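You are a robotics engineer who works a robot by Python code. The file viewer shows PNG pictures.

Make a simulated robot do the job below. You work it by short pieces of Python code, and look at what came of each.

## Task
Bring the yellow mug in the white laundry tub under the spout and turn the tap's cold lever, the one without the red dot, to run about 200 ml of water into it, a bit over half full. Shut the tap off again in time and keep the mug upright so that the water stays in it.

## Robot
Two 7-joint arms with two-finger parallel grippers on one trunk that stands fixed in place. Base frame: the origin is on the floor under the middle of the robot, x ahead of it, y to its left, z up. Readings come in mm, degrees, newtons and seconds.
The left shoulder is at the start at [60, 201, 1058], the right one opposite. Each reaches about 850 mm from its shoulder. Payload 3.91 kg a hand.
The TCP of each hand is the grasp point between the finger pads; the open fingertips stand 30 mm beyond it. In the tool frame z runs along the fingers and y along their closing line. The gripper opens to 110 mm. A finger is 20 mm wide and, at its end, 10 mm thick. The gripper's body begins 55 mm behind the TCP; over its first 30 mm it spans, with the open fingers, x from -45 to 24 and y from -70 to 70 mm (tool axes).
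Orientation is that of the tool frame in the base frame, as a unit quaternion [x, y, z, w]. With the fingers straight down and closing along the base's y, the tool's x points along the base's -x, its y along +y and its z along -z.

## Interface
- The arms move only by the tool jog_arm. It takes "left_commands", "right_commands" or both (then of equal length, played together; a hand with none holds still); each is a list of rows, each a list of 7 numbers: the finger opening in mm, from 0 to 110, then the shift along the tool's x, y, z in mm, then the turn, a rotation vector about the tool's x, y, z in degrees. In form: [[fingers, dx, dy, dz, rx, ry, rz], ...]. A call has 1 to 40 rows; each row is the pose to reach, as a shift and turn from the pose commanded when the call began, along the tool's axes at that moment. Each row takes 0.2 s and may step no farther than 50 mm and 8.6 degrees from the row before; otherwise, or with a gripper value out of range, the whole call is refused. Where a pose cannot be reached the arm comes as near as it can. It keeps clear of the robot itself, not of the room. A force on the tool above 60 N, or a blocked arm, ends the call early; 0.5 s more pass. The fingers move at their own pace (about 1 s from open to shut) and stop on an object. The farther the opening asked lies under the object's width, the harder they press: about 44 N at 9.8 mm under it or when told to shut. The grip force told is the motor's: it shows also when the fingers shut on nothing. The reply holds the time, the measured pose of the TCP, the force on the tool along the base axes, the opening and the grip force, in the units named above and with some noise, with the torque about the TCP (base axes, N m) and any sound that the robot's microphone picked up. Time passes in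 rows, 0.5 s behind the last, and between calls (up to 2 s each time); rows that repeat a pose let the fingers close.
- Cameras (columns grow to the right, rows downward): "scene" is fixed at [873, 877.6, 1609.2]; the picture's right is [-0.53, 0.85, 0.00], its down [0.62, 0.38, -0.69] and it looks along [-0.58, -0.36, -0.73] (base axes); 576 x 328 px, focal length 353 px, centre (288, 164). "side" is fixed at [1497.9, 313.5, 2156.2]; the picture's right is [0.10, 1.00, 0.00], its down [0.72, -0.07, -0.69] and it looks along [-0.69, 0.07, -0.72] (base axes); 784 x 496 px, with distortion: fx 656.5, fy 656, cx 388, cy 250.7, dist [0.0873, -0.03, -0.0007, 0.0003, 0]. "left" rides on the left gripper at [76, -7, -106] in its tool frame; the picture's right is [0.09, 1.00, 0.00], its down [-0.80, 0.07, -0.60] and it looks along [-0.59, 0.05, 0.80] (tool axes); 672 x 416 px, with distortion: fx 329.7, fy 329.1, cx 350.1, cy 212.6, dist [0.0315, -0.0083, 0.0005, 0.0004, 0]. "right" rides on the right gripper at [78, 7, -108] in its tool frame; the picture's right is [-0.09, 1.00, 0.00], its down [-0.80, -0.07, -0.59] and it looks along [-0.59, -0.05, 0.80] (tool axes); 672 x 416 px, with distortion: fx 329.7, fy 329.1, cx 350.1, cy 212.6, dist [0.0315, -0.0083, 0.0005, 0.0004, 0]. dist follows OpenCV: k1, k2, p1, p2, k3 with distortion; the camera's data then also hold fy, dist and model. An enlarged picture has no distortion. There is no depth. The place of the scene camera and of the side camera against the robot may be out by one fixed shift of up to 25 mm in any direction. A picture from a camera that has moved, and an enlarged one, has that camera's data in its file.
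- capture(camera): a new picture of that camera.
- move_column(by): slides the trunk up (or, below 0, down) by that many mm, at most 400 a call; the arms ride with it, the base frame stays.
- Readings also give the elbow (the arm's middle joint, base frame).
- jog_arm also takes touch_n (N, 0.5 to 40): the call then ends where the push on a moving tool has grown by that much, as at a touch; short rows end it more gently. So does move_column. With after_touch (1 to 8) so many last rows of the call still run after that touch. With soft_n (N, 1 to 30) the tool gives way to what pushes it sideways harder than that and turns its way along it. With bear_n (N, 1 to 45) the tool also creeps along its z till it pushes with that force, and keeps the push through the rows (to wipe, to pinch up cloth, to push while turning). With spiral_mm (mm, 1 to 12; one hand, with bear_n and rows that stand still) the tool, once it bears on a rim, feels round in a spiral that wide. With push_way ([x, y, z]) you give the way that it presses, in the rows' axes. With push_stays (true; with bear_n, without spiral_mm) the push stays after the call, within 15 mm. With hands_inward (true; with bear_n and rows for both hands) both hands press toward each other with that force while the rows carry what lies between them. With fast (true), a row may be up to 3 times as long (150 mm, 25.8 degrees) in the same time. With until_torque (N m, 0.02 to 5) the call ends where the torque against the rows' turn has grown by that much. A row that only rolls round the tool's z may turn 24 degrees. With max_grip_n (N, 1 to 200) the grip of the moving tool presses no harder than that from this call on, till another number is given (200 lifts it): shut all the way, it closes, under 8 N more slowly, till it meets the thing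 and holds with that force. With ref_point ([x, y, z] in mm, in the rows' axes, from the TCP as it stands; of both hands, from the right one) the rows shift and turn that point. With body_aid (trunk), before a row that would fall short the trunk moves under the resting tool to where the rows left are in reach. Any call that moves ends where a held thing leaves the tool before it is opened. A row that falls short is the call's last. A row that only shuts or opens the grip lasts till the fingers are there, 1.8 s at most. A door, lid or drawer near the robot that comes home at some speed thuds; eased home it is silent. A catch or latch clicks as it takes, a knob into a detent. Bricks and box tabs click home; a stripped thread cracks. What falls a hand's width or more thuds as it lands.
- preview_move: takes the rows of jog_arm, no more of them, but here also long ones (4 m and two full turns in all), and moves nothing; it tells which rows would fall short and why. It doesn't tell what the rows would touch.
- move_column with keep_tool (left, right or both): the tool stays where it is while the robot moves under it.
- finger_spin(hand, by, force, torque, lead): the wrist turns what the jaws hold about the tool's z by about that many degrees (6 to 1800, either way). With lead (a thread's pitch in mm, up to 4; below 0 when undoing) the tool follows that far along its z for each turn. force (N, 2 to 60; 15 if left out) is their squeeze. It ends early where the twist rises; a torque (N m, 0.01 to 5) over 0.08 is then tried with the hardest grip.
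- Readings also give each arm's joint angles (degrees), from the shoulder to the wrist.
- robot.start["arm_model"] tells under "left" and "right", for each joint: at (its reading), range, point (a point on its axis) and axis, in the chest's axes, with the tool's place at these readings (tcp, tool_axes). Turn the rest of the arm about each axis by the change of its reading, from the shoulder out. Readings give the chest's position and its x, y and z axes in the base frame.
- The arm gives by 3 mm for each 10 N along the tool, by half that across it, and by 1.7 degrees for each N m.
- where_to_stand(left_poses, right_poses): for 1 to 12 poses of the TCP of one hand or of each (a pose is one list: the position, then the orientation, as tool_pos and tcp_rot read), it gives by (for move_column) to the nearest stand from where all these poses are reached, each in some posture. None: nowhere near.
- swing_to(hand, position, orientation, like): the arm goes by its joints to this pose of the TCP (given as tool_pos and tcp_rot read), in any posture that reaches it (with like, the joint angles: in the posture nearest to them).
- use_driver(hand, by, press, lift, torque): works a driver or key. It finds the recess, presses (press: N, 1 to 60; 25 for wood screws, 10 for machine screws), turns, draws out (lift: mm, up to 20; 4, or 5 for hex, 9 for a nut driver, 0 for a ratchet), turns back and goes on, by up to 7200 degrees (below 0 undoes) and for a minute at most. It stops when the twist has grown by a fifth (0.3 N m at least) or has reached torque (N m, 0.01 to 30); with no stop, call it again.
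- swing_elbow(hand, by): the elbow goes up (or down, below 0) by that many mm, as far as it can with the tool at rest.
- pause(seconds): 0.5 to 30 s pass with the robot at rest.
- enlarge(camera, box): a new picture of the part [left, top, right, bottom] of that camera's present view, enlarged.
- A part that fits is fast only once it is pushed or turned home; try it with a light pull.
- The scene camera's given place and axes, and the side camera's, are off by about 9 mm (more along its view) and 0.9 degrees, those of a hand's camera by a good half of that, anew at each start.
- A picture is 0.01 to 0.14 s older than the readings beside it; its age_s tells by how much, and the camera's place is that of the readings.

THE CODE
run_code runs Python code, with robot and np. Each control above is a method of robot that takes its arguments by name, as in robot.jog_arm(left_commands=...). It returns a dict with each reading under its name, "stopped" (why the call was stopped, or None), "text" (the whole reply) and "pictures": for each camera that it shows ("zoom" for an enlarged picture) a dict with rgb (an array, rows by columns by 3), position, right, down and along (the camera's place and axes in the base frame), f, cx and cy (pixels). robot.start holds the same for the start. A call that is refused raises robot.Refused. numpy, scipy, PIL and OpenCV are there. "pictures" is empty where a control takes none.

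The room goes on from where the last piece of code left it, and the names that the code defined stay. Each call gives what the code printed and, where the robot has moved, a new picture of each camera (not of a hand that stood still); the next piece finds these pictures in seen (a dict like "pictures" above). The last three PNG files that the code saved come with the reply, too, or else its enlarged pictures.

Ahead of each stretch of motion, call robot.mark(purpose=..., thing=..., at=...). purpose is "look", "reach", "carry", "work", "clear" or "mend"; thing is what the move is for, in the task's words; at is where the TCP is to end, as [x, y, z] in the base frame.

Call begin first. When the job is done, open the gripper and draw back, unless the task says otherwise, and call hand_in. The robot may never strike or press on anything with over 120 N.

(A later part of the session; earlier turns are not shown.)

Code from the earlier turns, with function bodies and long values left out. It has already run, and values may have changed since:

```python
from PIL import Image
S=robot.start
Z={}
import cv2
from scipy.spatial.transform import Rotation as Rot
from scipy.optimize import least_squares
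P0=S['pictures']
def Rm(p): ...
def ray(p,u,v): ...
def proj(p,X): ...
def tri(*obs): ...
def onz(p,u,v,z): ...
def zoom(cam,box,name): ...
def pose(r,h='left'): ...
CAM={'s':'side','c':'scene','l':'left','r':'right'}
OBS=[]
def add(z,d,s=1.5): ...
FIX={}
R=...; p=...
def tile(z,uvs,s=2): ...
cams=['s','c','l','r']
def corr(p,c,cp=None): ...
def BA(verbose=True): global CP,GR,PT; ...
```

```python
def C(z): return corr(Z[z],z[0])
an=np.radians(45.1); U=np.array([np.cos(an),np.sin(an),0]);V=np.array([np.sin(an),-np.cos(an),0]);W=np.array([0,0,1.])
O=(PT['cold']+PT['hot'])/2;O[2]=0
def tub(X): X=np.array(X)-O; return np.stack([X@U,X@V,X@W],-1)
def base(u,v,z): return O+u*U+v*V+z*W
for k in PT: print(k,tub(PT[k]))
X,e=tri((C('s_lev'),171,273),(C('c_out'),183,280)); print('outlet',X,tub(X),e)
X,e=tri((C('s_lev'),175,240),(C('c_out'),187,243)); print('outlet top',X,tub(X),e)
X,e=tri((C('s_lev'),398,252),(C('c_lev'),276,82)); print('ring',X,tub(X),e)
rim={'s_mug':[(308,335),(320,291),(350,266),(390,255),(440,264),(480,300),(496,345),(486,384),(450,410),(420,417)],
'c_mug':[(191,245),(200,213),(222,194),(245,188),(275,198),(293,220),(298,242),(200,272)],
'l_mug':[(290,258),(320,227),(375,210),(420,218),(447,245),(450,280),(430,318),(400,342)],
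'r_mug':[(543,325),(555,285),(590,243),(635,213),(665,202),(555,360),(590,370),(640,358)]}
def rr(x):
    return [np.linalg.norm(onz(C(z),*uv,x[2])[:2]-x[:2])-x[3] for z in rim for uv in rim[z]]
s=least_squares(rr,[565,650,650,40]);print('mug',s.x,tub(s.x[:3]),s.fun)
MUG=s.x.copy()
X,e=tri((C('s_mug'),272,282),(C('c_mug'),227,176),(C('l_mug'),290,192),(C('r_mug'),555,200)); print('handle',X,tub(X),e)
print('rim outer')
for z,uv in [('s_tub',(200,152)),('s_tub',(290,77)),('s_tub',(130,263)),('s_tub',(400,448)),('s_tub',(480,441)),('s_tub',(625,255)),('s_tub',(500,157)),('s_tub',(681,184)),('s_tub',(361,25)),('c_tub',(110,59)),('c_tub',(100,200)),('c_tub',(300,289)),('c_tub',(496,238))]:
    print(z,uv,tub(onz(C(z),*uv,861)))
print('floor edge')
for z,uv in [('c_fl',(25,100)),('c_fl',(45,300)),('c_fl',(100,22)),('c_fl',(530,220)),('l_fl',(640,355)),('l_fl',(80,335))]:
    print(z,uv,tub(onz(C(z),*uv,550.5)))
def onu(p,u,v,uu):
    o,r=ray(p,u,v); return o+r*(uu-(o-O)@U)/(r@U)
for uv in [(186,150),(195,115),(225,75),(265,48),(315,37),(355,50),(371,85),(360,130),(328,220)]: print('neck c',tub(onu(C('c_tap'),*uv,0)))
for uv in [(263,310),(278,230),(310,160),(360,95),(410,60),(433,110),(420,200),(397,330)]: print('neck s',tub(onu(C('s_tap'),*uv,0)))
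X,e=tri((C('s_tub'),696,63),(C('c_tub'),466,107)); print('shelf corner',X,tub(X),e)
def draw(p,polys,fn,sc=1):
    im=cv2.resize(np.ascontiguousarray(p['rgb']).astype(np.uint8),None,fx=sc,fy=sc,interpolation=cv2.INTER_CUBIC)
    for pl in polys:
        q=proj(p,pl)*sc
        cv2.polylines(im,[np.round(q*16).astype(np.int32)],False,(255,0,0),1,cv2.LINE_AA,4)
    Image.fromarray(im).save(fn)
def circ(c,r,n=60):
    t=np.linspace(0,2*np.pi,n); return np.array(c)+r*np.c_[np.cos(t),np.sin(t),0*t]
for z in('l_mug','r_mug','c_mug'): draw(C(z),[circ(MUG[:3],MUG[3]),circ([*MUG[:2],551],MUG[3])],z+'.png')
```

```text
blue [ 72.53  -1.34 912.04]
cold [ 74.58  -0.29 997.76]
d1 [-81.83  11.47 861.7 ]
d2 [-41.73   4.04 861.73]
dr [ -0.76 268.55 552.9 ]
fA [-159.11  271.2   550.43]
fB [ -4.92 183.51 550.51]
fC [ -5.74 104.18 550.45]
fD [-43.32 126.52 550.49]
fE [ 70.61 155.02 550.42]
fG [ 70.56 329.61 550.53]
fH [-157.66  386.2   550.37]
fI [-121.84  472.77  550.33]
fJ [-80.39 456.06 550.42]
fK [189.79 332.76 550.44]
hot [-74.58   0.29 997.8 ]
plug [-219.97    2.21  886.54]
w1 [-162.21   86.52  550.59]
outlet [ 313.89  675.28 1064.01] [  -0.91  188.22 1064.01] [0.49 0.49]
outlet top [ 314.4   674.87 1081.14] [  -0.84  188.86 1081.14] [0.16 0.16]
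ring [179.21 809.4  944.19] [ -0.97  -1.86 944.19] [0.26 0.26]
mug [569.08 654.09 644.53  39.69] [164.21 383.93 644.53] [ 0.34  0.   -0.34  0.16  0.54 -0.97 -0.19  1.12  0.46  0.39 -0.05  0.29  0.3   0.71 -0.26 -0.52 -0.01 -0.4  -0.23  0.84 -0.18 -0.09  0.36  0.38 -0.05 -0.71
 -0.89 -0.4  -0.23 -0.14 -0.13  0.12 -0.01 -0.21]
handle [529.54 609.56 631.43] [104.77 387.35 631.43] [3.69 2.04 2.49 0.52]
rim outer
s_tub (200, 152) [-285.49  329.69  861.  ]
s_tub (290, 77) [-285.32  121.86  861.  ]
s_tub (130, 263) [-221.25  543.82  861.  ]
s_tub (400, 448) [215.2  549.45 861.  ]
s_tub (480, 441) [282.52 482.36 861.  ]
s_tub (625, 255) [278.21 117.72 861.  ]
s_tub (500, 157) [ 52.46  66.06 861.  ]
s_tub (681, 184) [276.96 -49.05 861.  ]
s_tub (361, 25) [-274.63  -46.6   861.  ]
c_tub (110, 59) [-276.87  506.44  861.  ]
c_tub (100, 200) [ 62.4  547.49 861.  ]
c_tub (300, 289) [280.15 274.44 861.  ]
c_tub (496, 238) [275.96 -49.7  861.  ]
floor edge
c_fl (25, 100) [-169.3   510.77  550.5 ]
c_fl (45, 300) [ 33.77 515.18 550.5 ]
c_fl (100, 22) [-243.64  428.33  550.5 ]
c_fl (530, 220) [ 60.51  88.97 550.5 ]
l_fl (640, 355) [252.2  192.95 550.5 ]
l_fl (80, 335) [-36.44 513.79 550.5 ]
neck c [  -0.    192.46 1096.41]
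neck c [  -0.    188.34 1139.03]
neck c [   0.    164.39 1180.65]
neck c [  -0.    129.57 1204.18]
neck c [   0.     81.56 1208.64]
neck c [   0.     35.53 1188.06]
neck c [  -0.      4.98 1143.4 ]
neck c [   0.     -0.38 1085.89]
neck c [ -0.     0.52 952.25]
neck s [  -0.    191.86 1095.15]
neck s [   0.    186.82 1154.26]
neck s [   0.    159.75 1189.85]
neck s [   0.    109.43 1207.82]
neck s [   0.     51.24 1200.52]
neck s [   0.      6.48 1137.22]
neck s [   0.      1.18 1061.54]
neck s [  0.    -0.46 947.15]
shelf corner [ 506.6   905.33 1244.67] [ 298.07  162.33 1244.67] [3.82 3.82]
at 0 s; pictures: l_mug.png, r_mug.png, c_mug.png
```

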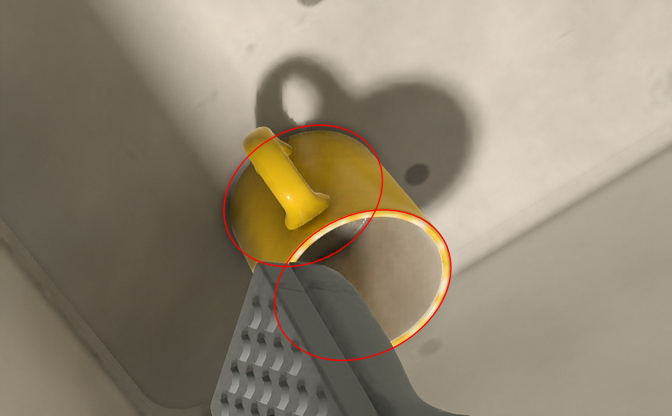

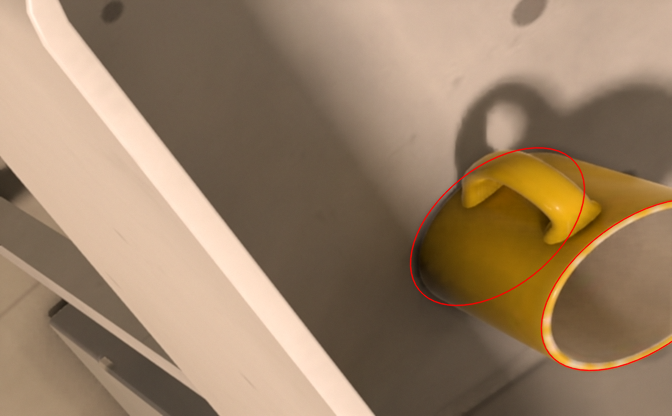

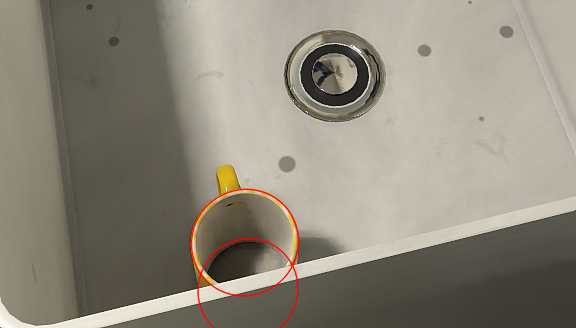

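```python
from scipy.spatial.transform import Slerp
from scipy.interpolate import CubicSpline, PchipInterpolator
print('drain edge',[np.round(tub(onz(C('c_fl'),*uv,551)),1) for uv in [(369,198),(265,206),(315,157),(320,250)]])
AM=S['arm_model']['left']
def fk(q,chest):
    T=np.eye(4);pts=[];axs=[]
    for i in range(7):
        p=np.array(AM['point'][i]);a=np.array(AM['axis'][i]);a=a/np.linalg.norm(a)
        pts.append(T[:3,:3]@p+T[:3,3]+chest);axs.append(T[:3,:3]@a)
        R=Rot.from_rotvec(a*np.radians(q[i]-AM['at'][i])).as_matrix();M=np.eye(4);M[:3,:3]=R;M[:3,3]=p-R@p;T=T@M
    return T[:3,:3]@np.array(AM['tcp'])+T[:3,3]+chest,T[:3,:3]@np.array(AM['tool_axes']).T,np.array(pts),np.array(axs)
def ik(p,R,q,chest):
    q=np.array(q,float)
    for it in range(100):
        p0,R0,pts,axs=fk(q,chest)
        e=np.r_[(p-p0)/300,Rot.from_matrix(R@R0.T).as_rotvec()]
        if np.linalg.norm(e)<1e-4:break
        J=np.r_[np.cross(axs,p0-pts).T/300,axs.T]
        q+=np.degrees(J.T@np.linalg.solve(J@J.T+1e-3*np.eye(6),e))*.6
    return q
def ori(th,al,lev=W):
    th,al=np.radians([th,al]); z=np.cos(al)*(np.cos(th)*U-np.sin(th)*V)-np.sin(al)*W
    y=np.cross(lev,z);y/=np.linalg.norm(y);return np.c_[np.cross(y,z),y,z]
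def seg(a,b,n): return np.linspace(base(*a),base(*b),n)
t=np.linspace(0,np.pi,60)
ENV={'riser':(seg((0,0,945),(0,0,1115),40),11.5),'arc':(np.array([base(0,95-95*np.cos(a),1115+95*np.sin(a)) for a in t]),11.5),
'outlet':(seg((0,189,1072),(0,189,1115),12),13),'body':(seg((0,0,865),(0,0,930),12),22),'valves':(seg((-70,0,912),(70,0,912),30),14),'hot':(seg((-66,0,912),(-74.5,0,994),20),7)}
pl=[]
for z in np.linspace(551,861,22):
    k=(z-551)/310;hu=248+22*k;v0=88-18*k;v1=514+22*k
    pl+=[seg((-hu,v0,z),(hu,v0,z),40),seg((-hu,v1,z),(hu,v1,z),40),seg((-hu,v0,z),(-hu,v1,z),40),seg((hu,v0,z),(hu,v1,z),40)]
for v in np.linspace(-50,66,10): pl.append(seg((-280,v,861),(280,v,861),50))
pl+=[seg((-283,66,861),(-283,548,861),40),seg((-283,548,861),(283,548,861),40)]
ENV['tub']=(np.vstack(pl),0)
ENV['wall']=(np.vstack([seg((-300,-52,z),(300,-52,z),50) for z in np.linspace(861,1300,36)]),0)
def dbox(P,lo,hi):
    c=(np.array(lo)+hi)/2;h=(np.array(hi)-lo)/2;q=np.abs(P-c)-h
    return np.linalg.norm(np.maximum(q,0),axis=1)+np.minimum(q.max(1),0)
def dcyl(P,c,a,r,h):
    d=P-c;s=d@a;q=np.c_[np.linalg.norm(d-np.outer(s,a),axis=1)-r,np.abs(s)-h]
    return np.linalg.norm(np.maximum(q,0),axis=1)+np.minimum(q.max(1),0)
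def dcap(P,a,b,r):
    s=np.clip((P-a)@(b-a)/((b-a)@(b-a)),0,1);return np.linalg.norm(P-a-np.outer(s,b-a),axis=1)-r
def clear(p,R,g,q,chest,env,n=3):
    _,_,pts,axs=fk(q,chest);out=[]
    for k,(P,r) in env.items():
        L=(P-p)@R;hw=max(59,g/2+16)
        d={'f+':dbox(L,[-10,g/2,-55],[10,g/2+15,30]),'f-':dbox(L,[-10,-g/2-15,-55],[10,-g/2,30]),'body':dbox(L,[-26,-hw,-118],[26,hw,-55]),'box':dbox(L,[-46,-18,-100],[0,18,-55]),
           'cam':np.linalg.norm(L-[80,-7,-112],axis=1)-22,'flange':dcyl(L,np.array([0,0,-160]),np.array([0,0,1.]),37,45),'wrist':dcyl(P,pts[5],axs[5],40,50),'fore':dcap(P,pts[3],pts[5],45),'upper':dcap(P,pts[1],pts[3],60)}
        b=min(d,key=lambda a:d[a].min());out.append((round(d[b].min()-r),k,b))
    return sorted(out)[:n]
def path(keys,vmax=40,wmax=6.5,ease=True):
    # keys: (p,R,grip); smooth spline through them, eased at both ends
    ps=np.array([k[0] for k in keys]);R0=keys[0][1]
    rv=np.array([Rot.from_matrix(R0.T@k[1]).as_rotvec() for k in keys]);gs=np.array([k[2] for k in keys],float)
    d=[max(np.linalg.norm(ps[i+1]-ps[i])/vmax,np.degrees(Rot.from_matrix(keys[i][1].T@keys[i+1][1]).magnitude())/wmax,1e-3) for i in range(len(keys)-1)]
    s=np.r_[0,np.cumsum(d)]
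    B=np.c_[U,V,W]
    fp=PchipInterpolator(s,ps@B);fr=PchipInterpolator(s,rv);fg=PchipInterpolator(s,gs)
    n=int(np.ceil(s[-1]))+(3 if ease else 0)
    w=np.ones(n)
    if ease: w=np.minimum(1,np.minimum((np.arange(n)+.7)/2.2,(np.arange(n)[::-1]+.6)/3.6))
    ss=np.cumsum(w)/w.sum()*s[-1]
    return [(B@fp(a),R0@Rot.from_rotvec(fr(a)).as_matrix(),float(np.clip(fg(a),0,110))) for a in ss]
def rows(pth,cur):
    p0,R0=cur[:2]
    return [[g,*map(float,R0.T@(p-p0)),*map(float,np.degrees(Rot.from_matrix(R0.T@R).as_rotvec()))] for p,R,g in pth]
def sim(pth,q,chest,env,ev=2):
    for i,(p,R,g) in enumerate(pth):
        q=ik(p,R,q,chest)
        if i%ev==0 or i==len(pth)-1: print(i,np.round(tub(p)),np.round(q),clear(p,R,g,q,chest,env))
    return q
def mugenv(u,v,th=0):
    h=-(np.cos(np.radians(th))*U-np.sin(np.radians(th))*V);c=base(u,v,0)
    return {'mug':(np.vstack([circ(base(u,v,z),40) for z in np.linspace(551,645,12)]),0),'handle':(np.array([c+h*a+W*z for a,z in[(42,630),(50,631),(58,629),(65,622),(69,610),(68,595),(60,582),(45,575)]]),7)}
chest=np.array(S['chest position']);q0=S['left_joint angles']
cur=(*pose(S),110)
Rg=ori(-2,45);pg=base(164.2,384,623)-8*Rg[:,2]
p1=path([cur,(pg-130*Rg[:,2]+25*W,Rg,110)]);q=sim(p1,q0,chest,{**ENV,**mugenv(164,384)})
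p2=path([p1[-1],(pg-50*Rg[:,2],Rg,110),(pg,Rg,110)],25);q=sim(p2,q,chest,{**ENV,**mugenv(164,384)})
Rp=ori(18,45);pp=base(0,182,623)-8*Rp[:,2]
p3=path([(pg,Rg,80),(pg+30*W-6*U-6*V,Rg,80),(pp+30*W+6*U+6*V,Rp,80),(pp,Rp,80)],30);q=sim(p3,q,chest,ENV)
print(robot.preview_move(left_commands=rows(p1+p2,cur))['text'])
```

```text
drain edge [array([  6.6, 221.8, 551. ]), array([ -7.6, 314.4, 551. ]), array([-45.1, 258.3, 551. ]), array([ 44.7, 277.5, 551. ])]
0 [-216.  433. 1141.] [  7.  -6.  -1.  99. -20.  84.  -6.] [(243, 'outlet', 'f+'), (244, 'arc', 'f+'), (244, 'tub', 'upper')]
2 [-178.  426. 1087.] [ 11.  -4.  -5. 105. -22.  67.  -4.] [(198, 'tub', 'f-'), (213, 'outlet', 'f+'), (215, 'arc', 'f+')]
4 [-135.  418. 1027.] [ 15.   2.  -9. 109. -24.  48.  -1.] [(144, 'tub', 'f-'), (185, 'outlet', 'f+'), (188, 'arc', 'body')]
6 [-92. 410. 967.] [ 19.  11. -13. 111. -27.  29.   4.] [(94, 'tub', 'f-'), (162, 'outlet', 'body'), (166, 'arc', 'body')]
8 [-49. 402. 906.] [ 20.  23. -20. 109. -30.  11.  13.] [(65, 'tub', 'f-'), (148, 'outlet', 'body'), (165, 'arc', 'body')]
10 [ -5. 394. 846.] [ 19.  37. -28. 104. -27.  -6.  20.] [(67, 'tub', 'f-'), (162, 'outlet', 'body'), (179, 'arc', 'wrist')]
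12 [ 38. 386. 786.] [ 20.  52. -33.  96. -18. -18.  24.] [(71, 'tub', 'f-'), (139, 'mug', 'f+'), (141, 'handle', 'f+')]
14 [ 63. 381. 751.] [ 22.  60. -34.  89. -13. -22.  26.] [(74, 'tub', 'f-'), (99, 'mug', 'f+'), (104, 'handle', 'f-')]
15 [ 67. 381. 746.] [ 23.  61. -34.  88. -12. -23.  26.] [(75, 'tub', 'f-'), (94, 'mug', 'f-'), (99, 'handle', 'f-')]
0 [ 70. 381. 739.] [ 23.  63. -34.  86. -12. -22.  26.] [(74, 'tub', 'f-'), (87, 'mug', 'f+'), (93, 'handle', 'f-')]
2 [ 92. 381. 704.] [ 27.  69. -32.  77. -12. -20.  27.] [(50, 'mug', 'f-'), (63, 'handle', 'f-'), (71, 'tub', 'f-')]
4 [121. 382. 667.] [ 31.  76. -31.  64. -13. -16.  28.] [(19, 'mug', 'f+'), (49, 'handle', 'f-'), (67, 'tub', 'f-')]
6 [148. 383. 638.] [ 36.  82. -28.  51. -15. -10.  28.] [(15, 'mug', 'f+'), (27, 'handle', 'body'), (64, 'tub', 'f-')]
8 [159. 384. 629.] [ 38.  85. -26.  45. -16.  -7.  28.] [(14, 'handle', 'body'), (15, 'mug', 'f+'), (63, 'tub', 'f+')]
0 [157. 383. 639.] [ 37.  83. -26.  47. -17.  -7.  28.] [(66, 'tub', 'f+'), (201, 'outlet', 'upper'), (212, 'arc', 'upper')]
2 [144. 368. 659.] [ 36.  78. -27.  56. -16. -11.  28.] [(81, 'tub', 'f+'), (189, 'outlet', 'fore'), (202, 'arc', 'upper')]
4 [111. 327. 659.] [ 35.  75. -31.  66. -12. -18.  28.] [(113, 'tub', 'f-'), (182, 'outlet', 'fore'), (199, 'arc', 'upper')]
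6 [ 68. 273. 659.] [ 36.  73. -34.  76.  -7. -25.  29.] [(118, 'tub', 'fore'), (173, 'outlet', 'fore'), (191, 'arc', 'upper')]
8 [ 28. 223. 659.] [ 39.  71. -35.  84.  -6. -31.  30.] [(80, 'tub', 'f+'), (165, 'outlet', 'fore'), (177, 'arc', 'upper')]
10 [  2. 191. 659.] [ 42.  70. -35.  88.  -6. -34.  31.] [(48, 'tub', 'f+'), (159, 'outlet', 'fore'), (166, 'arc', 'upper')]
12 [ -5. 184. 634.] [ 44.  74. -35.  85.  -6. -36.  31.] [(40, 'tub', 'f+'), (159, 'outlet', 'upper'), (165, 'arc', 'upper')]
13 [ -5. 184. 629.] [ 44.  75. -35.  84.  -6. -36.  31.] [(38, 'tub', 'f+'), (159, 'outlet', 'upper'), (165, 'arc', 'upper')]
every row is in reach
at 0 s; pictures: scene, side
```

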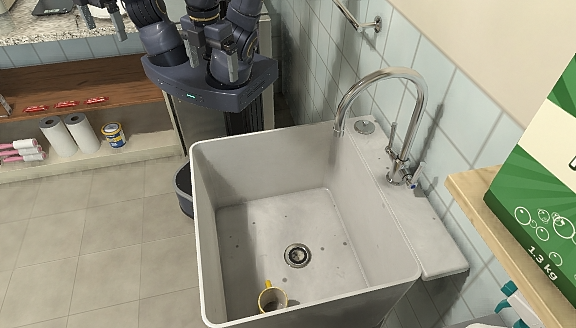

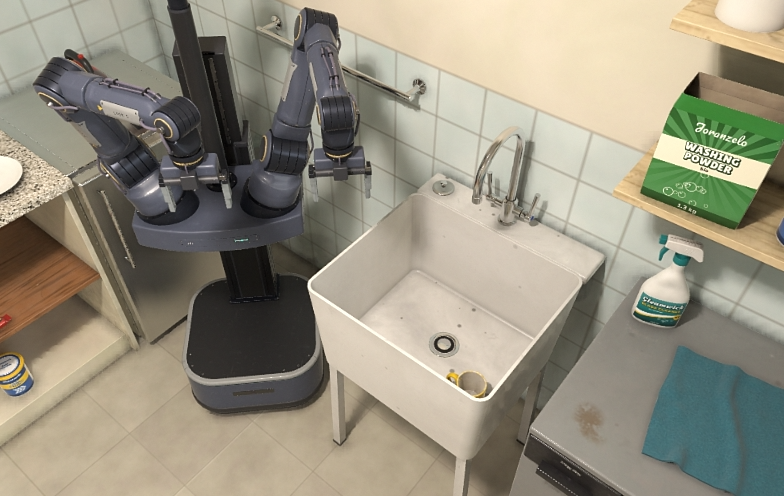

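```python
AX=base(74.5,0,912)
def lever(phi,th,al,r=70,off=17):
    f=np.radians(phi);lev=np.cos(f)*W+np.sin(f)*V
    R=ori(th,al,lev);return AX+r*lev-off*R[:,2],R
X,e=tri((C('s_lev'),532,360),(C('c_lev'),342,242)); print('lever foot',tub(X),e)
X,e=tri((C('s_lev'),258,225),(C('c_tap'),299,203)); print('hot foot',tub(X),e)
pl0,Rl0=lever(0,52,3)
ppre=pl0-60*Rl0[:,2]
p4=path([(pp,Rp,110),(pp-30*Rp[:,2]+55*W,Rp,105),(base(15,130,860),ori(38,18),60),(ppre,Rl0,36)])
q4=sim(p4,q,chest,{**ENV,**mugenv(0,181,20)},1)
p5=path([p4[-1],(pl0,Rl0,36)],20);q5=sim(p5,q4,chest,ENV,1)
p6=[(*lever(f,52-.65*f,3-.3*f),13) for f in range(0,41,5)];q6=sim(p6,q5,chest,{**ENV,'stream':(seg((0,189,650),(0,189,1060),80),4)},1)
```

```text
lever foot [ 66.85  -0.63 924.74] [0.09 0.09]
hot foot [-66.08  -1.98 919.95] [2.33 2.33]
0 [-10. 186. 641.] [ 43.  73. -35.  87.  -6. -37.  31.] [(13, 'mug', 'f+'), (27, 'handle', 'body'), (27, 'tub', 'f+')]
1 [-20. 189. 670.] [ 41.  68. -36.  93.  -7. -38.  30.] [(13, 'mug', 'f+'), (33, 'tub', 'f+'), (56, 'handle', 'f+')]
2 [-26. 190. 704.] [ 39.  62. -37.  99.  -9. -38.  30.] [(34, 'mug', 'f+'), (38, 'tub', 'f+'), (68, 'handle', 'f-')]
3 [-23. 187. 735.] [ 37.  58. -38. 102.  -8. -38.  30.] [(39, 'tub', 'f+'), (63, 'mug', 'f-'), (90, 'handle', 'f-')]
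4 [-15. 179. 763.] [ 34.  57. -41. 103.  -2. -39.  28.] [(35, 'tub', 'f+'), (91, 'mug', 'f-'), (115, 'handle', 'f-')]
5 [ -6. 166. 790.] [ 31.  57. -44. 104.   6. -41.  27.] [(28, 'tub', 'f+'), (109, 'body', 'f+'), (120, 'mug', 'f-')]
6 [  4. 152. 817.] [ 28.  58. -48. 103.  16. -43.  25.] [(20, 'tub', 'f+'), (83, 'body', 'f+'), (116, 'valves', 'body')]
7 [ 12. 137. 845.] [ 26.  58. -51. 102.  24. -44.  22.] [(10, 'tub', 'f+'), (62, 'body', 'f+'), (91, 'valves', 'f+')]
8 [ 17. 123. 876.] [ 24.  57. -54. 101.  31. -44.  20.] [(4, 'tub', 'f+'), (49, 'body', 'f+'), (64, 'valves', 'f+')]
9 [ 21. 106. 908.] [ 22.  57. -57. 100.  36. -43.  16.] [(31, 'tub', 'f+'), (36, 'body', 'f+'), (42, 'valves', 'f+')]
10 [ 24.  88. 941.] [ 21.  56. -61.  98.  42. -42.  13.] [(23, 'body', 'f+'), (30, 'valves', 'f+'), (32, 'riser', 'f+')]
11 [ 26.  73. 965.] [ 21.  55. -63.  97.  46. -41.   9.] [(19, 'body', 'f+'), (22, 'riser', 'f+'), (35, 'valves', 'f+')]
12 [ 27.  64. 980.] [ 20.  55. -65.  96.  49. -40.   7.] [(16, 'riser', 'f+'), (25, 'body', 'f+'), (45, 'outlet', 'box')]
13 [ 27.  61. 986.] [ 20.  55. -65.  95.  50. -40.   6.] [(14, 'riser', 'f+'), (29, 'body', 'f+'), (41, 'outlet', 'body')]
0 [ 30.  57. 986.] [ 21.  55. -65.  94.  50. -40.   6.] [(14, 'riser', 'f+'), (29, 'body', 'f+'), (41, 'outlet', 'body')]
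1 [ 36.  49. 985.] [ 23.  55. -65.  92.  49. -39.   6.] [(14, 'riser', 'f+'), (29, 'body', 'f+'), (44, 'outlet', 'body')]
2 [ 45.  38. 985.] [ 25.  56. -65.  90.  49. -37.   6.] [(14, 'riser', 'f+'), (29, 'body', 'f+'), (47, 'valves', 'f+')]
3 [ 53.  28. 984.] [ 27.  56. -65.  87.  49. -36.   6.] [(14, 'riser', 'f+'), (29, 'body', 'f+'), (36, 'wall', 'f+')]
4 [ 59.  20. 983.] [ 28.  57. -65.  85.  50. -35.   6.] [(14, 'riser', 'f+'), (25, 'body', 'body'), (28, 'wall', 'f+')]
5 [ 63.  15. 983.] [ 29.  57. -64.  83.  50. -34.   5.] [(14, 'riser', 'f+'), (20, 'body', 'body'), (23, 'wall', 'f+')]
6 [ 64.  13. 983.] [ 30.  57. -64.  83.  50. -34.   5.] [(13, 'riser', 'body'), (18, 'body', 'body'), (21, 'wall', 'f+')]
0 [ 64.  13. 983.] [ 30.  57. -64.  83.  50. -34.   5.] [(1, 'stream', 'wrist'), (13, 'riser', 'body'), (18, 'body', 'body')]
1 [ 63.  19. 982.] [ 30.  57. -64.  85.  43. -38.   8.] [(7, 'stream', 'wrist'), (15, 'riser', 'body'), (20, 'body', 'body')]
2 [ 63.  24. 981.] [ 30.  58. -64.  87.  37. -41.  10.] [(15, 'stream', 'wrist'), (17, 'riser', 'body'), (21, 'body', 'body')]
3 [ 62.  30. 979.] [ 30.  59. -65.  88.  32. -45.  11.] [(17, 'riser', 'body'), (22, 'body', 'body'), (23, 'tub', 'cam')]
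4 [ 61.  35. 977.] [ 31.  60. -66.  89.  29. -49.  12.] [(16, 'tub', 'cam'), (17, 'riser', 'body'), (22, 'body', 'body')]
5 [ 61.  39. 974.] [ 31.  62. -67.  90.  26. -53.  11.] [(9, 'tub', 'cam'), (17, 'riser', 'body'), (23, 'body', 'body')]
6 [ 60.  44. 971.] [ 32.  64. -68.  90.  24. -57.  11.] [(3, 'tub', 'cam'), (17, 'riser', 'body'), (23, 'body', 'body')]
7 [ 60.  48. 967.] [ 32.  67. -69.  90.  23. -61.   9.] [(-2, 'tub', 'cam'), (16, 'riser', 'body'), (23, 'body', 'body')]
8 [ 59.  52. 963.] [ 33.  69. -71.  90.  22. -65.   8.] [(-4, 'tub', 'cam'), (16, 'riser', 'body'), (22, 'body', 'body')]
at 0 s; pictures: none, as the robot has not moved
```

```python
def show(r):
    p,R=pose(r)
    print('t',r['time'],'stop',r['stopped'],'pos',p,'tub',tub(p),'err',p-cur[0],np.degrees(Rot.from_matrix(cur[1].T@R).as_rotvec()))
    print({k:r[k] for k in r if k.startswith('left_') and k not in('left_tool_pos','left_tcp_rot')},r.get('chest position'),{k:r[k] for k in r if 'sound' in k or 'heard' in k})
def go(pth,quiet=False,**kw):
    global cur,last
    last=robot.jog_arm(left_commands=rows(pth,cur),**kw)
    cur=pth[-1] if last['stopped'] is None else (*pose(last),pth[-1][2])
    if not quiet: show(last)
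    return last
robot.mark(purpose='reach',thing='yellow mug',at=[float(a) for a in pg])
p1=path([cur,(pg-100*Rg[:,2]+15*W,Rg,110)])
r=go(p1)
print(r['text'])
```

```text
t 4.5 stop None pos [511.7 600.6 716.8] tub [ 85.82 381.04 716.8 ] err [-1.66 -1.25  2.43] [0.24 0.18 0.25]
{'left_wrist_force': [0.0, 0.4, -0.1], 'left_moment': [-0.02, 0.01, 0.01], 'left_grip_width': 110.1, 'left_grip_force': 0.2, 'left_joint angles': [26.7, 65.6, -30.4, 80.4, -9.5, -20.8, 21.9], 'left_elbow': [337.6, 378.1, 1140.2]} [2.5, 1.0, 1058.9] {}
time: 4.5
left_tool_pos: [511.7, 600.6, 716.8]
left_tcp_rot: [-0.337, 0.861, 0.139, 0.355]
left_wrist_force: [0.0, 0.4, -0.1]
left_moment: [-0.02, 0.01, 0.01]
left_grip_width: 110.1
left_grip_force: 0.2
left_joint angles: [26.7, 65.6, -30.4, 80.4, -9.5, -20.8, 21.9]
left_elbow: [337.6, 378.1, 1140.2]
right_tool_pos: [375.7, 33.2, 1187.2]
right_tcp_rot: [0.0, 1.0, 0.0, -0.001]
right_wrist_force: [0.4, 0.0, -0.8]
right_moment: [0.03, 0.0, 0.0]
right_grip_width: 110.1
right_grip_force: 0.0
right_joint angles: [-32.1, 28.2, 22.7, 75.4, -22.3, 94.9, 55.1]
right_elbow: [195.5, -223.2, 1368.2]
left joints allow a turn about the tool's z of: [300.0, -320.0]
trunk travel left (down, up): [-502.0, 88.0]
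chest position: [2.5, 1.0, 1058.9]
chest axes: [[1.0, 0.0, -0.002], [0.0, 1.0, -0.0011], [0.002, 0.0011, 1.0]]
at 5 s; pictures: scene, left, side
```

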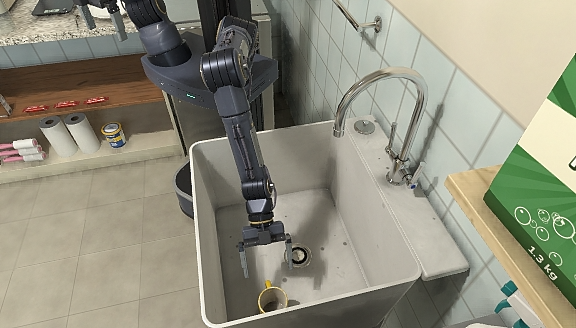

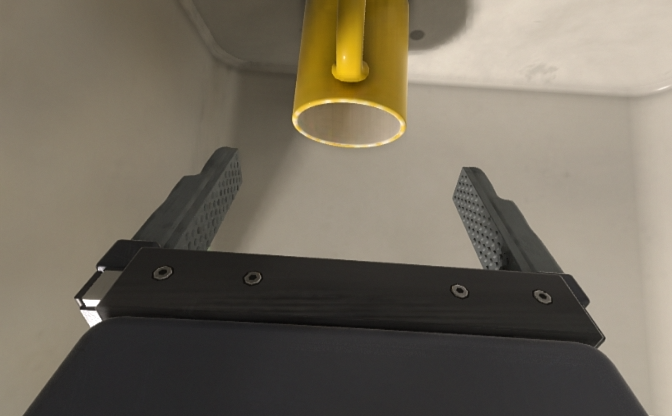

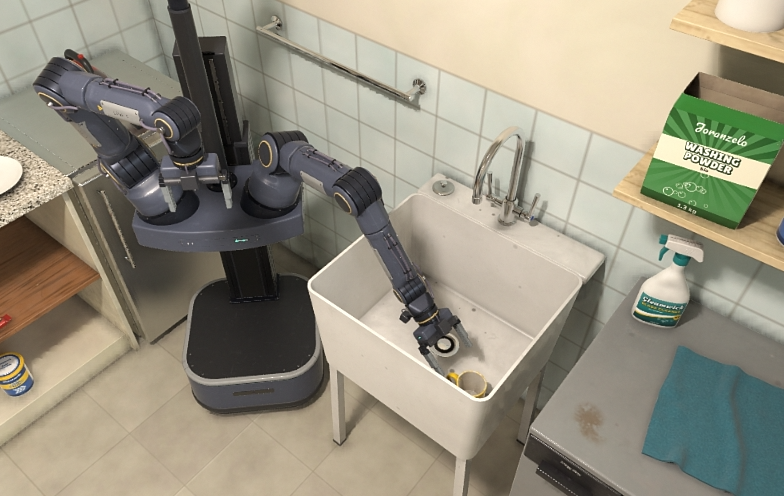

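```python
zoom('left',[220,0,480,160],'l_m2')
zoom('side',[380,270,520,400],'s_h2')
zoom('scene',[225,215,315,318],'c_h2')
p,R=pose(last)
fing=[[p+R@np.array([9.4*sx,55.3*sy,30]) for sx in(-1,1)] for sy in(-1,1)]
for z in('l_m2','s_h2','c_h2'): draw(C(z),[circ(MUG[:3],MUG[3])]+fing+([circ(p+R@np.array([76,-7,-106]),22)] if z[0]=='s' else []),z+'.png',1.5)
print(proj(C('l_m2'),PT['fK'])*1.5)
```

```text
[[776.28 133.71]]
at 5 s; pictures: l_m2.png, s_h2.png, c_h2.png
```

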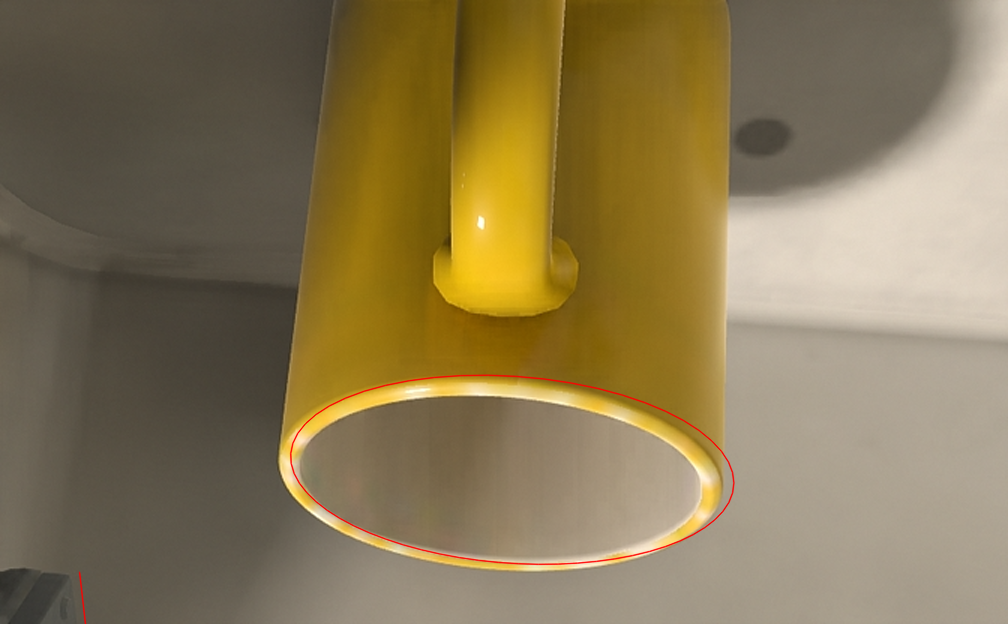

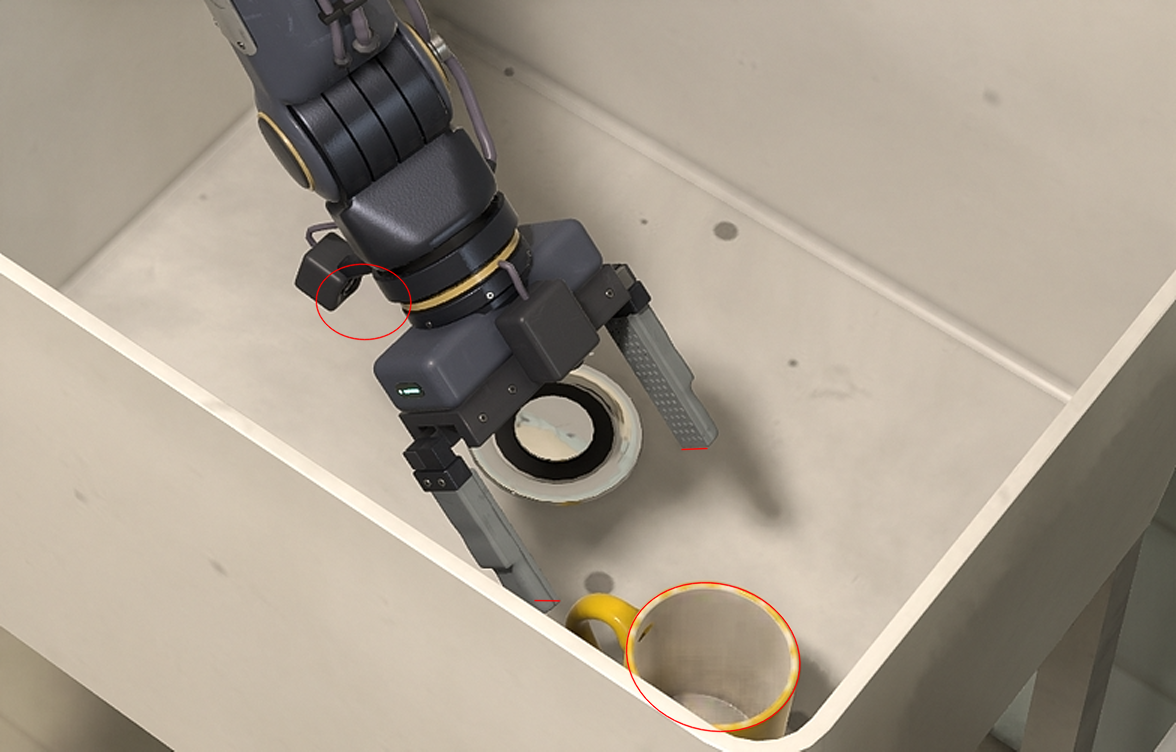

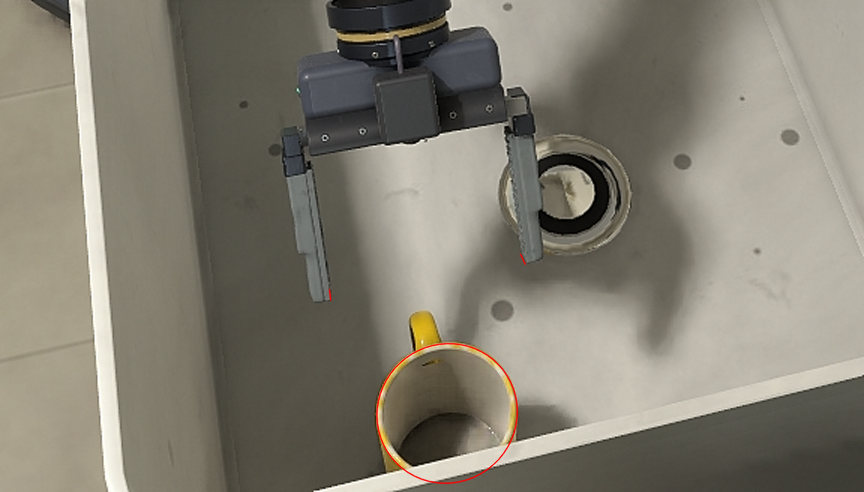

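```python
pg=base(164.5,385,622)-8*Rg[:,2]
robot.mark(purpose='reach',thing='yellow mug',at=[float(a) for a in pg])
p2=path([cur,(pg-45*Rg[:,2],Rg,110),(pg,Rg,110)],25)+[(pg,Rg,0.0)]
r=go(p2,max_grip_n=30)
```

```text
t 8.5 stop None pos [567.4 650.1 630.2] tub [160.2  385.56 630.2 ] err [1.49 0.43 2.54] [-0.25  0.05 -0.1 ]
{'left_wrist_force': [0.0, -0.6, 2.1], 'left_moment': [0.06, -0.03, -0.02], 'left_grip_width': 78.3, 'left_grip_force': 26.4, 'left_joint angles': [37.3, 84.5, -25.2, 45.1, -11.5, -6.7, 23.0], 'left_elbow': [327.2, 403.0, 1020.0]} [2.5, 1.1, 1058.9] {}
at 9 s; pictures: scene, left, side
```

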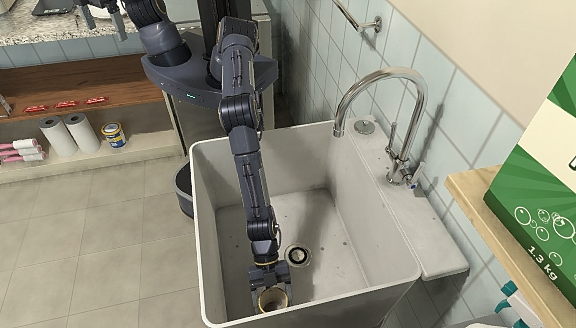

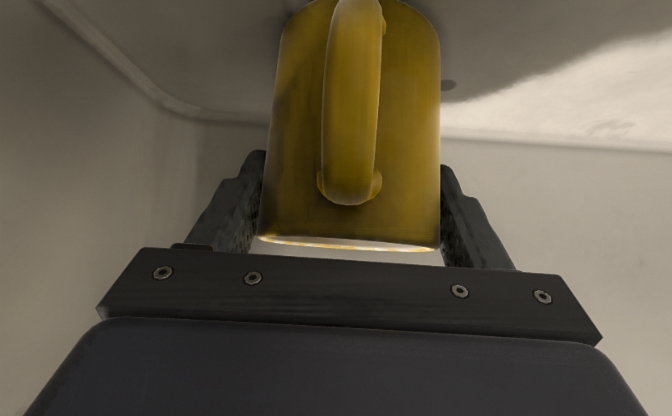

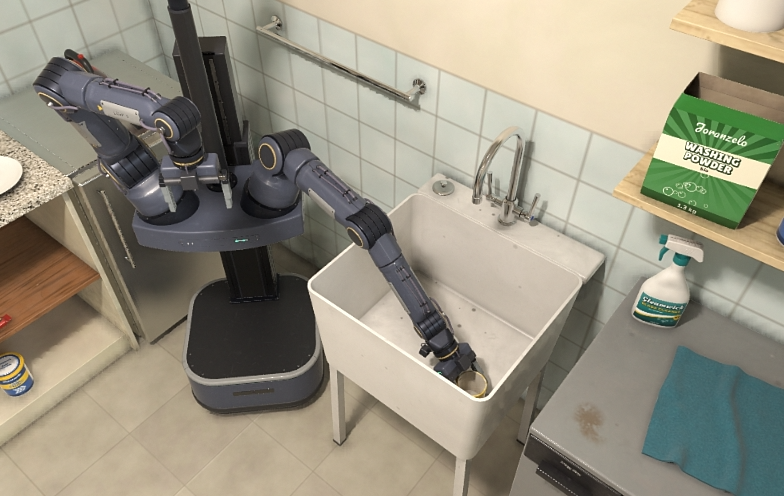

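```python
pgm,Rgm=pose(last)
mug_in=Rgm.T@(base(164.2,384.8,644.5)-pgm)
Rp=ori(18,45);pp=base(-0.5,179,622)-7*Rp[:,2]; pp[2]=pg[2]
robot.mark(purpose='carry',thing='yellow mug',at=[float(a) for a in pp])
p3=path([(pg,Rg,0),(pg+30*W-8*U-10*V,Rg,0),(pp+30*W+8*U+10*V,Rp,0),(pp+7*W,Rp,0)],30)
r=go(p3)
p,R=pose(r);mc=p+R@mug_in;print(tub(mc))
zoom('side',[400,270,520,360],'s_h3')
zoom('scene',[280,195,370,275],'c_h3')
for z in('s_h3','c_h3'): draw(C(z),[circ(mc,MUG[3]),circ(base(-.8,188.6,mc[2]),4)],z+'.png',1.3)
```

```text
t 11.5 stop None pos [304.6 677.  637.3] tub [ -6.25 180.42 637.3 ] err [-0.81 -0.66  2.64] [ 0.24 -0.02 -0.29]
{'left_wrist_force': [-0.2, 0.8, -2.5], 'left_moment': [-0.01, 0.0, 0.02], 'left_grip_width': 78.3, 'left_grip_force': 26.7, 'left_joint angles': [46.4, 71.9, -31.2, 85.8, -6.1, -36.5, 26.6], 'left_elbow': [284.4, 455.5, 1079.9]} [1.1, 1.6, 1059.2] {}
[ -2.8  178.24 651.6 ]
at 11 s; pictures: scene, left, side, s_h3.png, c_h3.png
```

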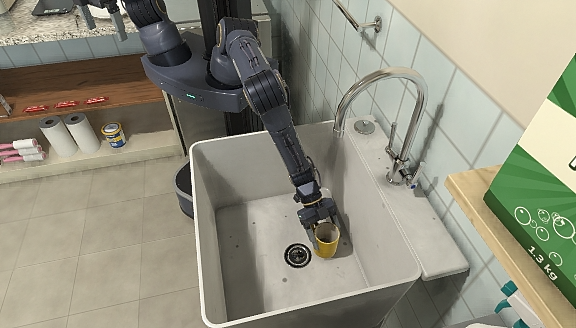

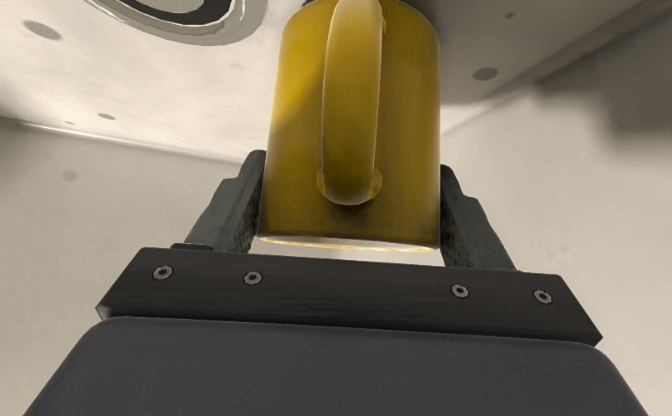

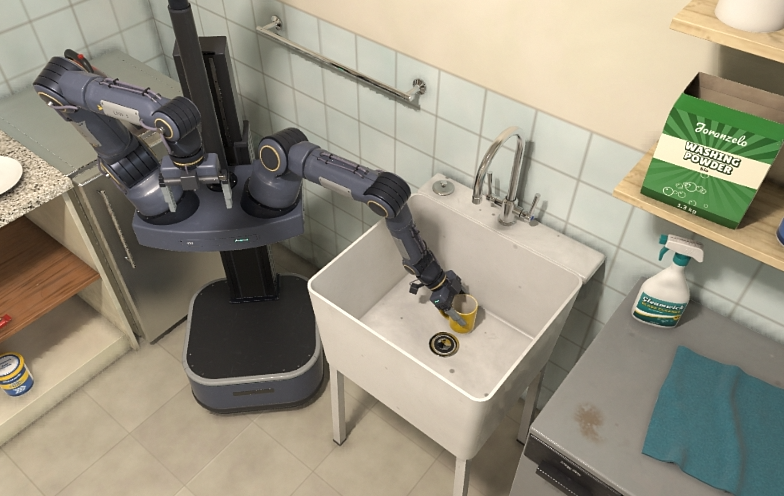

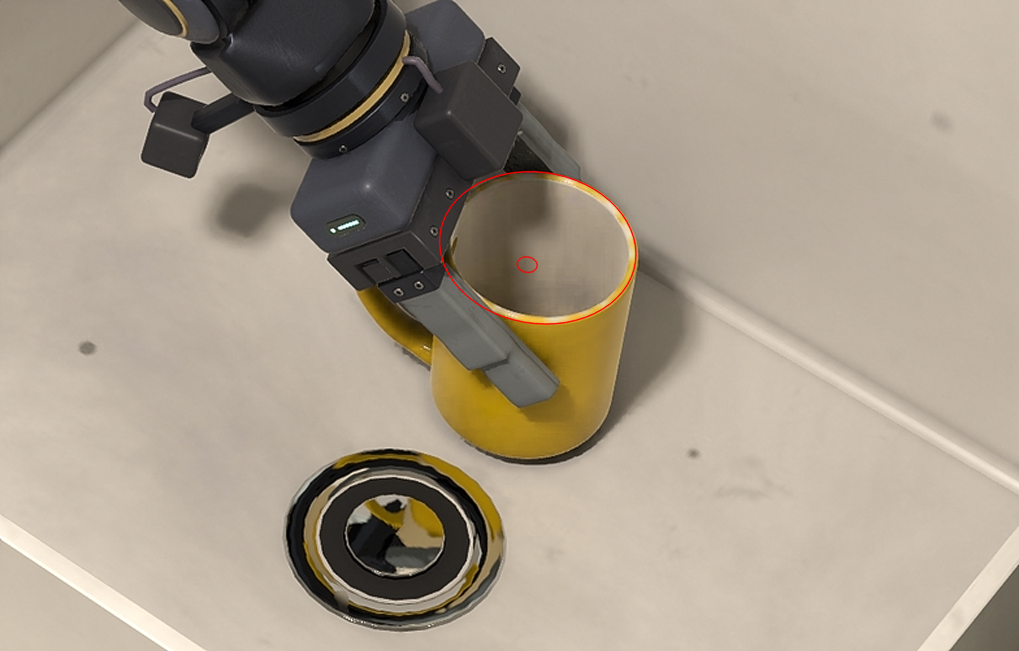

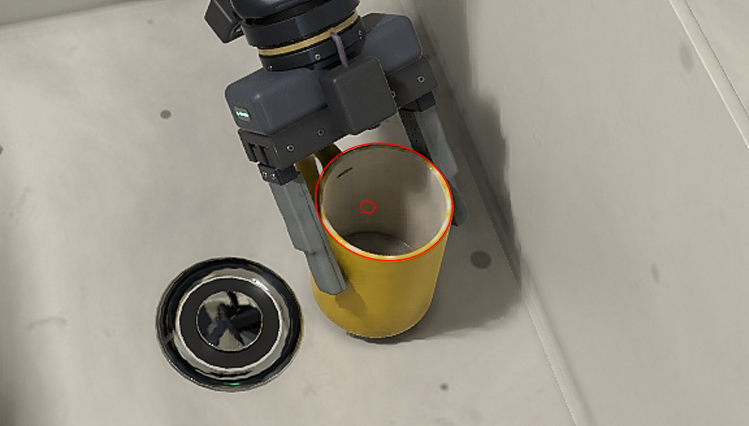

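```python
pp2=pp+3.5*V+1.5*U
robot.mark(purpose='carry',thing='yellow mug',at=[float(a) for a in pp2])
r=go([(pp+2*V+U+4.5*W,Rp,0),(pp2+2*W,Rp,0),(pp2+0.3*W,Rp,0),(pp2-1*W,Rp,0),(pp2-2*W,Rp,0)],touch_n=3)
```

```text
t 12.8 stop stopped in row 4 (left hand): the force on the tool changed by as much as was asked; the commanded pose now lies on the row's line, as far along as the tool got pos [309.  675.9 629.7] tub [ -3.92 184.31 629.7 ] err [0. 0. 0.] [0. 0. 0.]
{'left_wrist_force': [-0.1, 0.0, -1.9], 'left_moment': [0.02, 0.03, -0.01], 'left_grip_width': 78.3, 'left_grip_force': 26.8, 'left_joint angles': [46.2, 73.0, -31.1, 84.7, -5.2, -36.1, 26.3], 'left_elbow': [282.6, 454.2, 1073.0]} [1.1, 1.5, 1059.2] {}
at 13 s; pictures: scene, left, side
```

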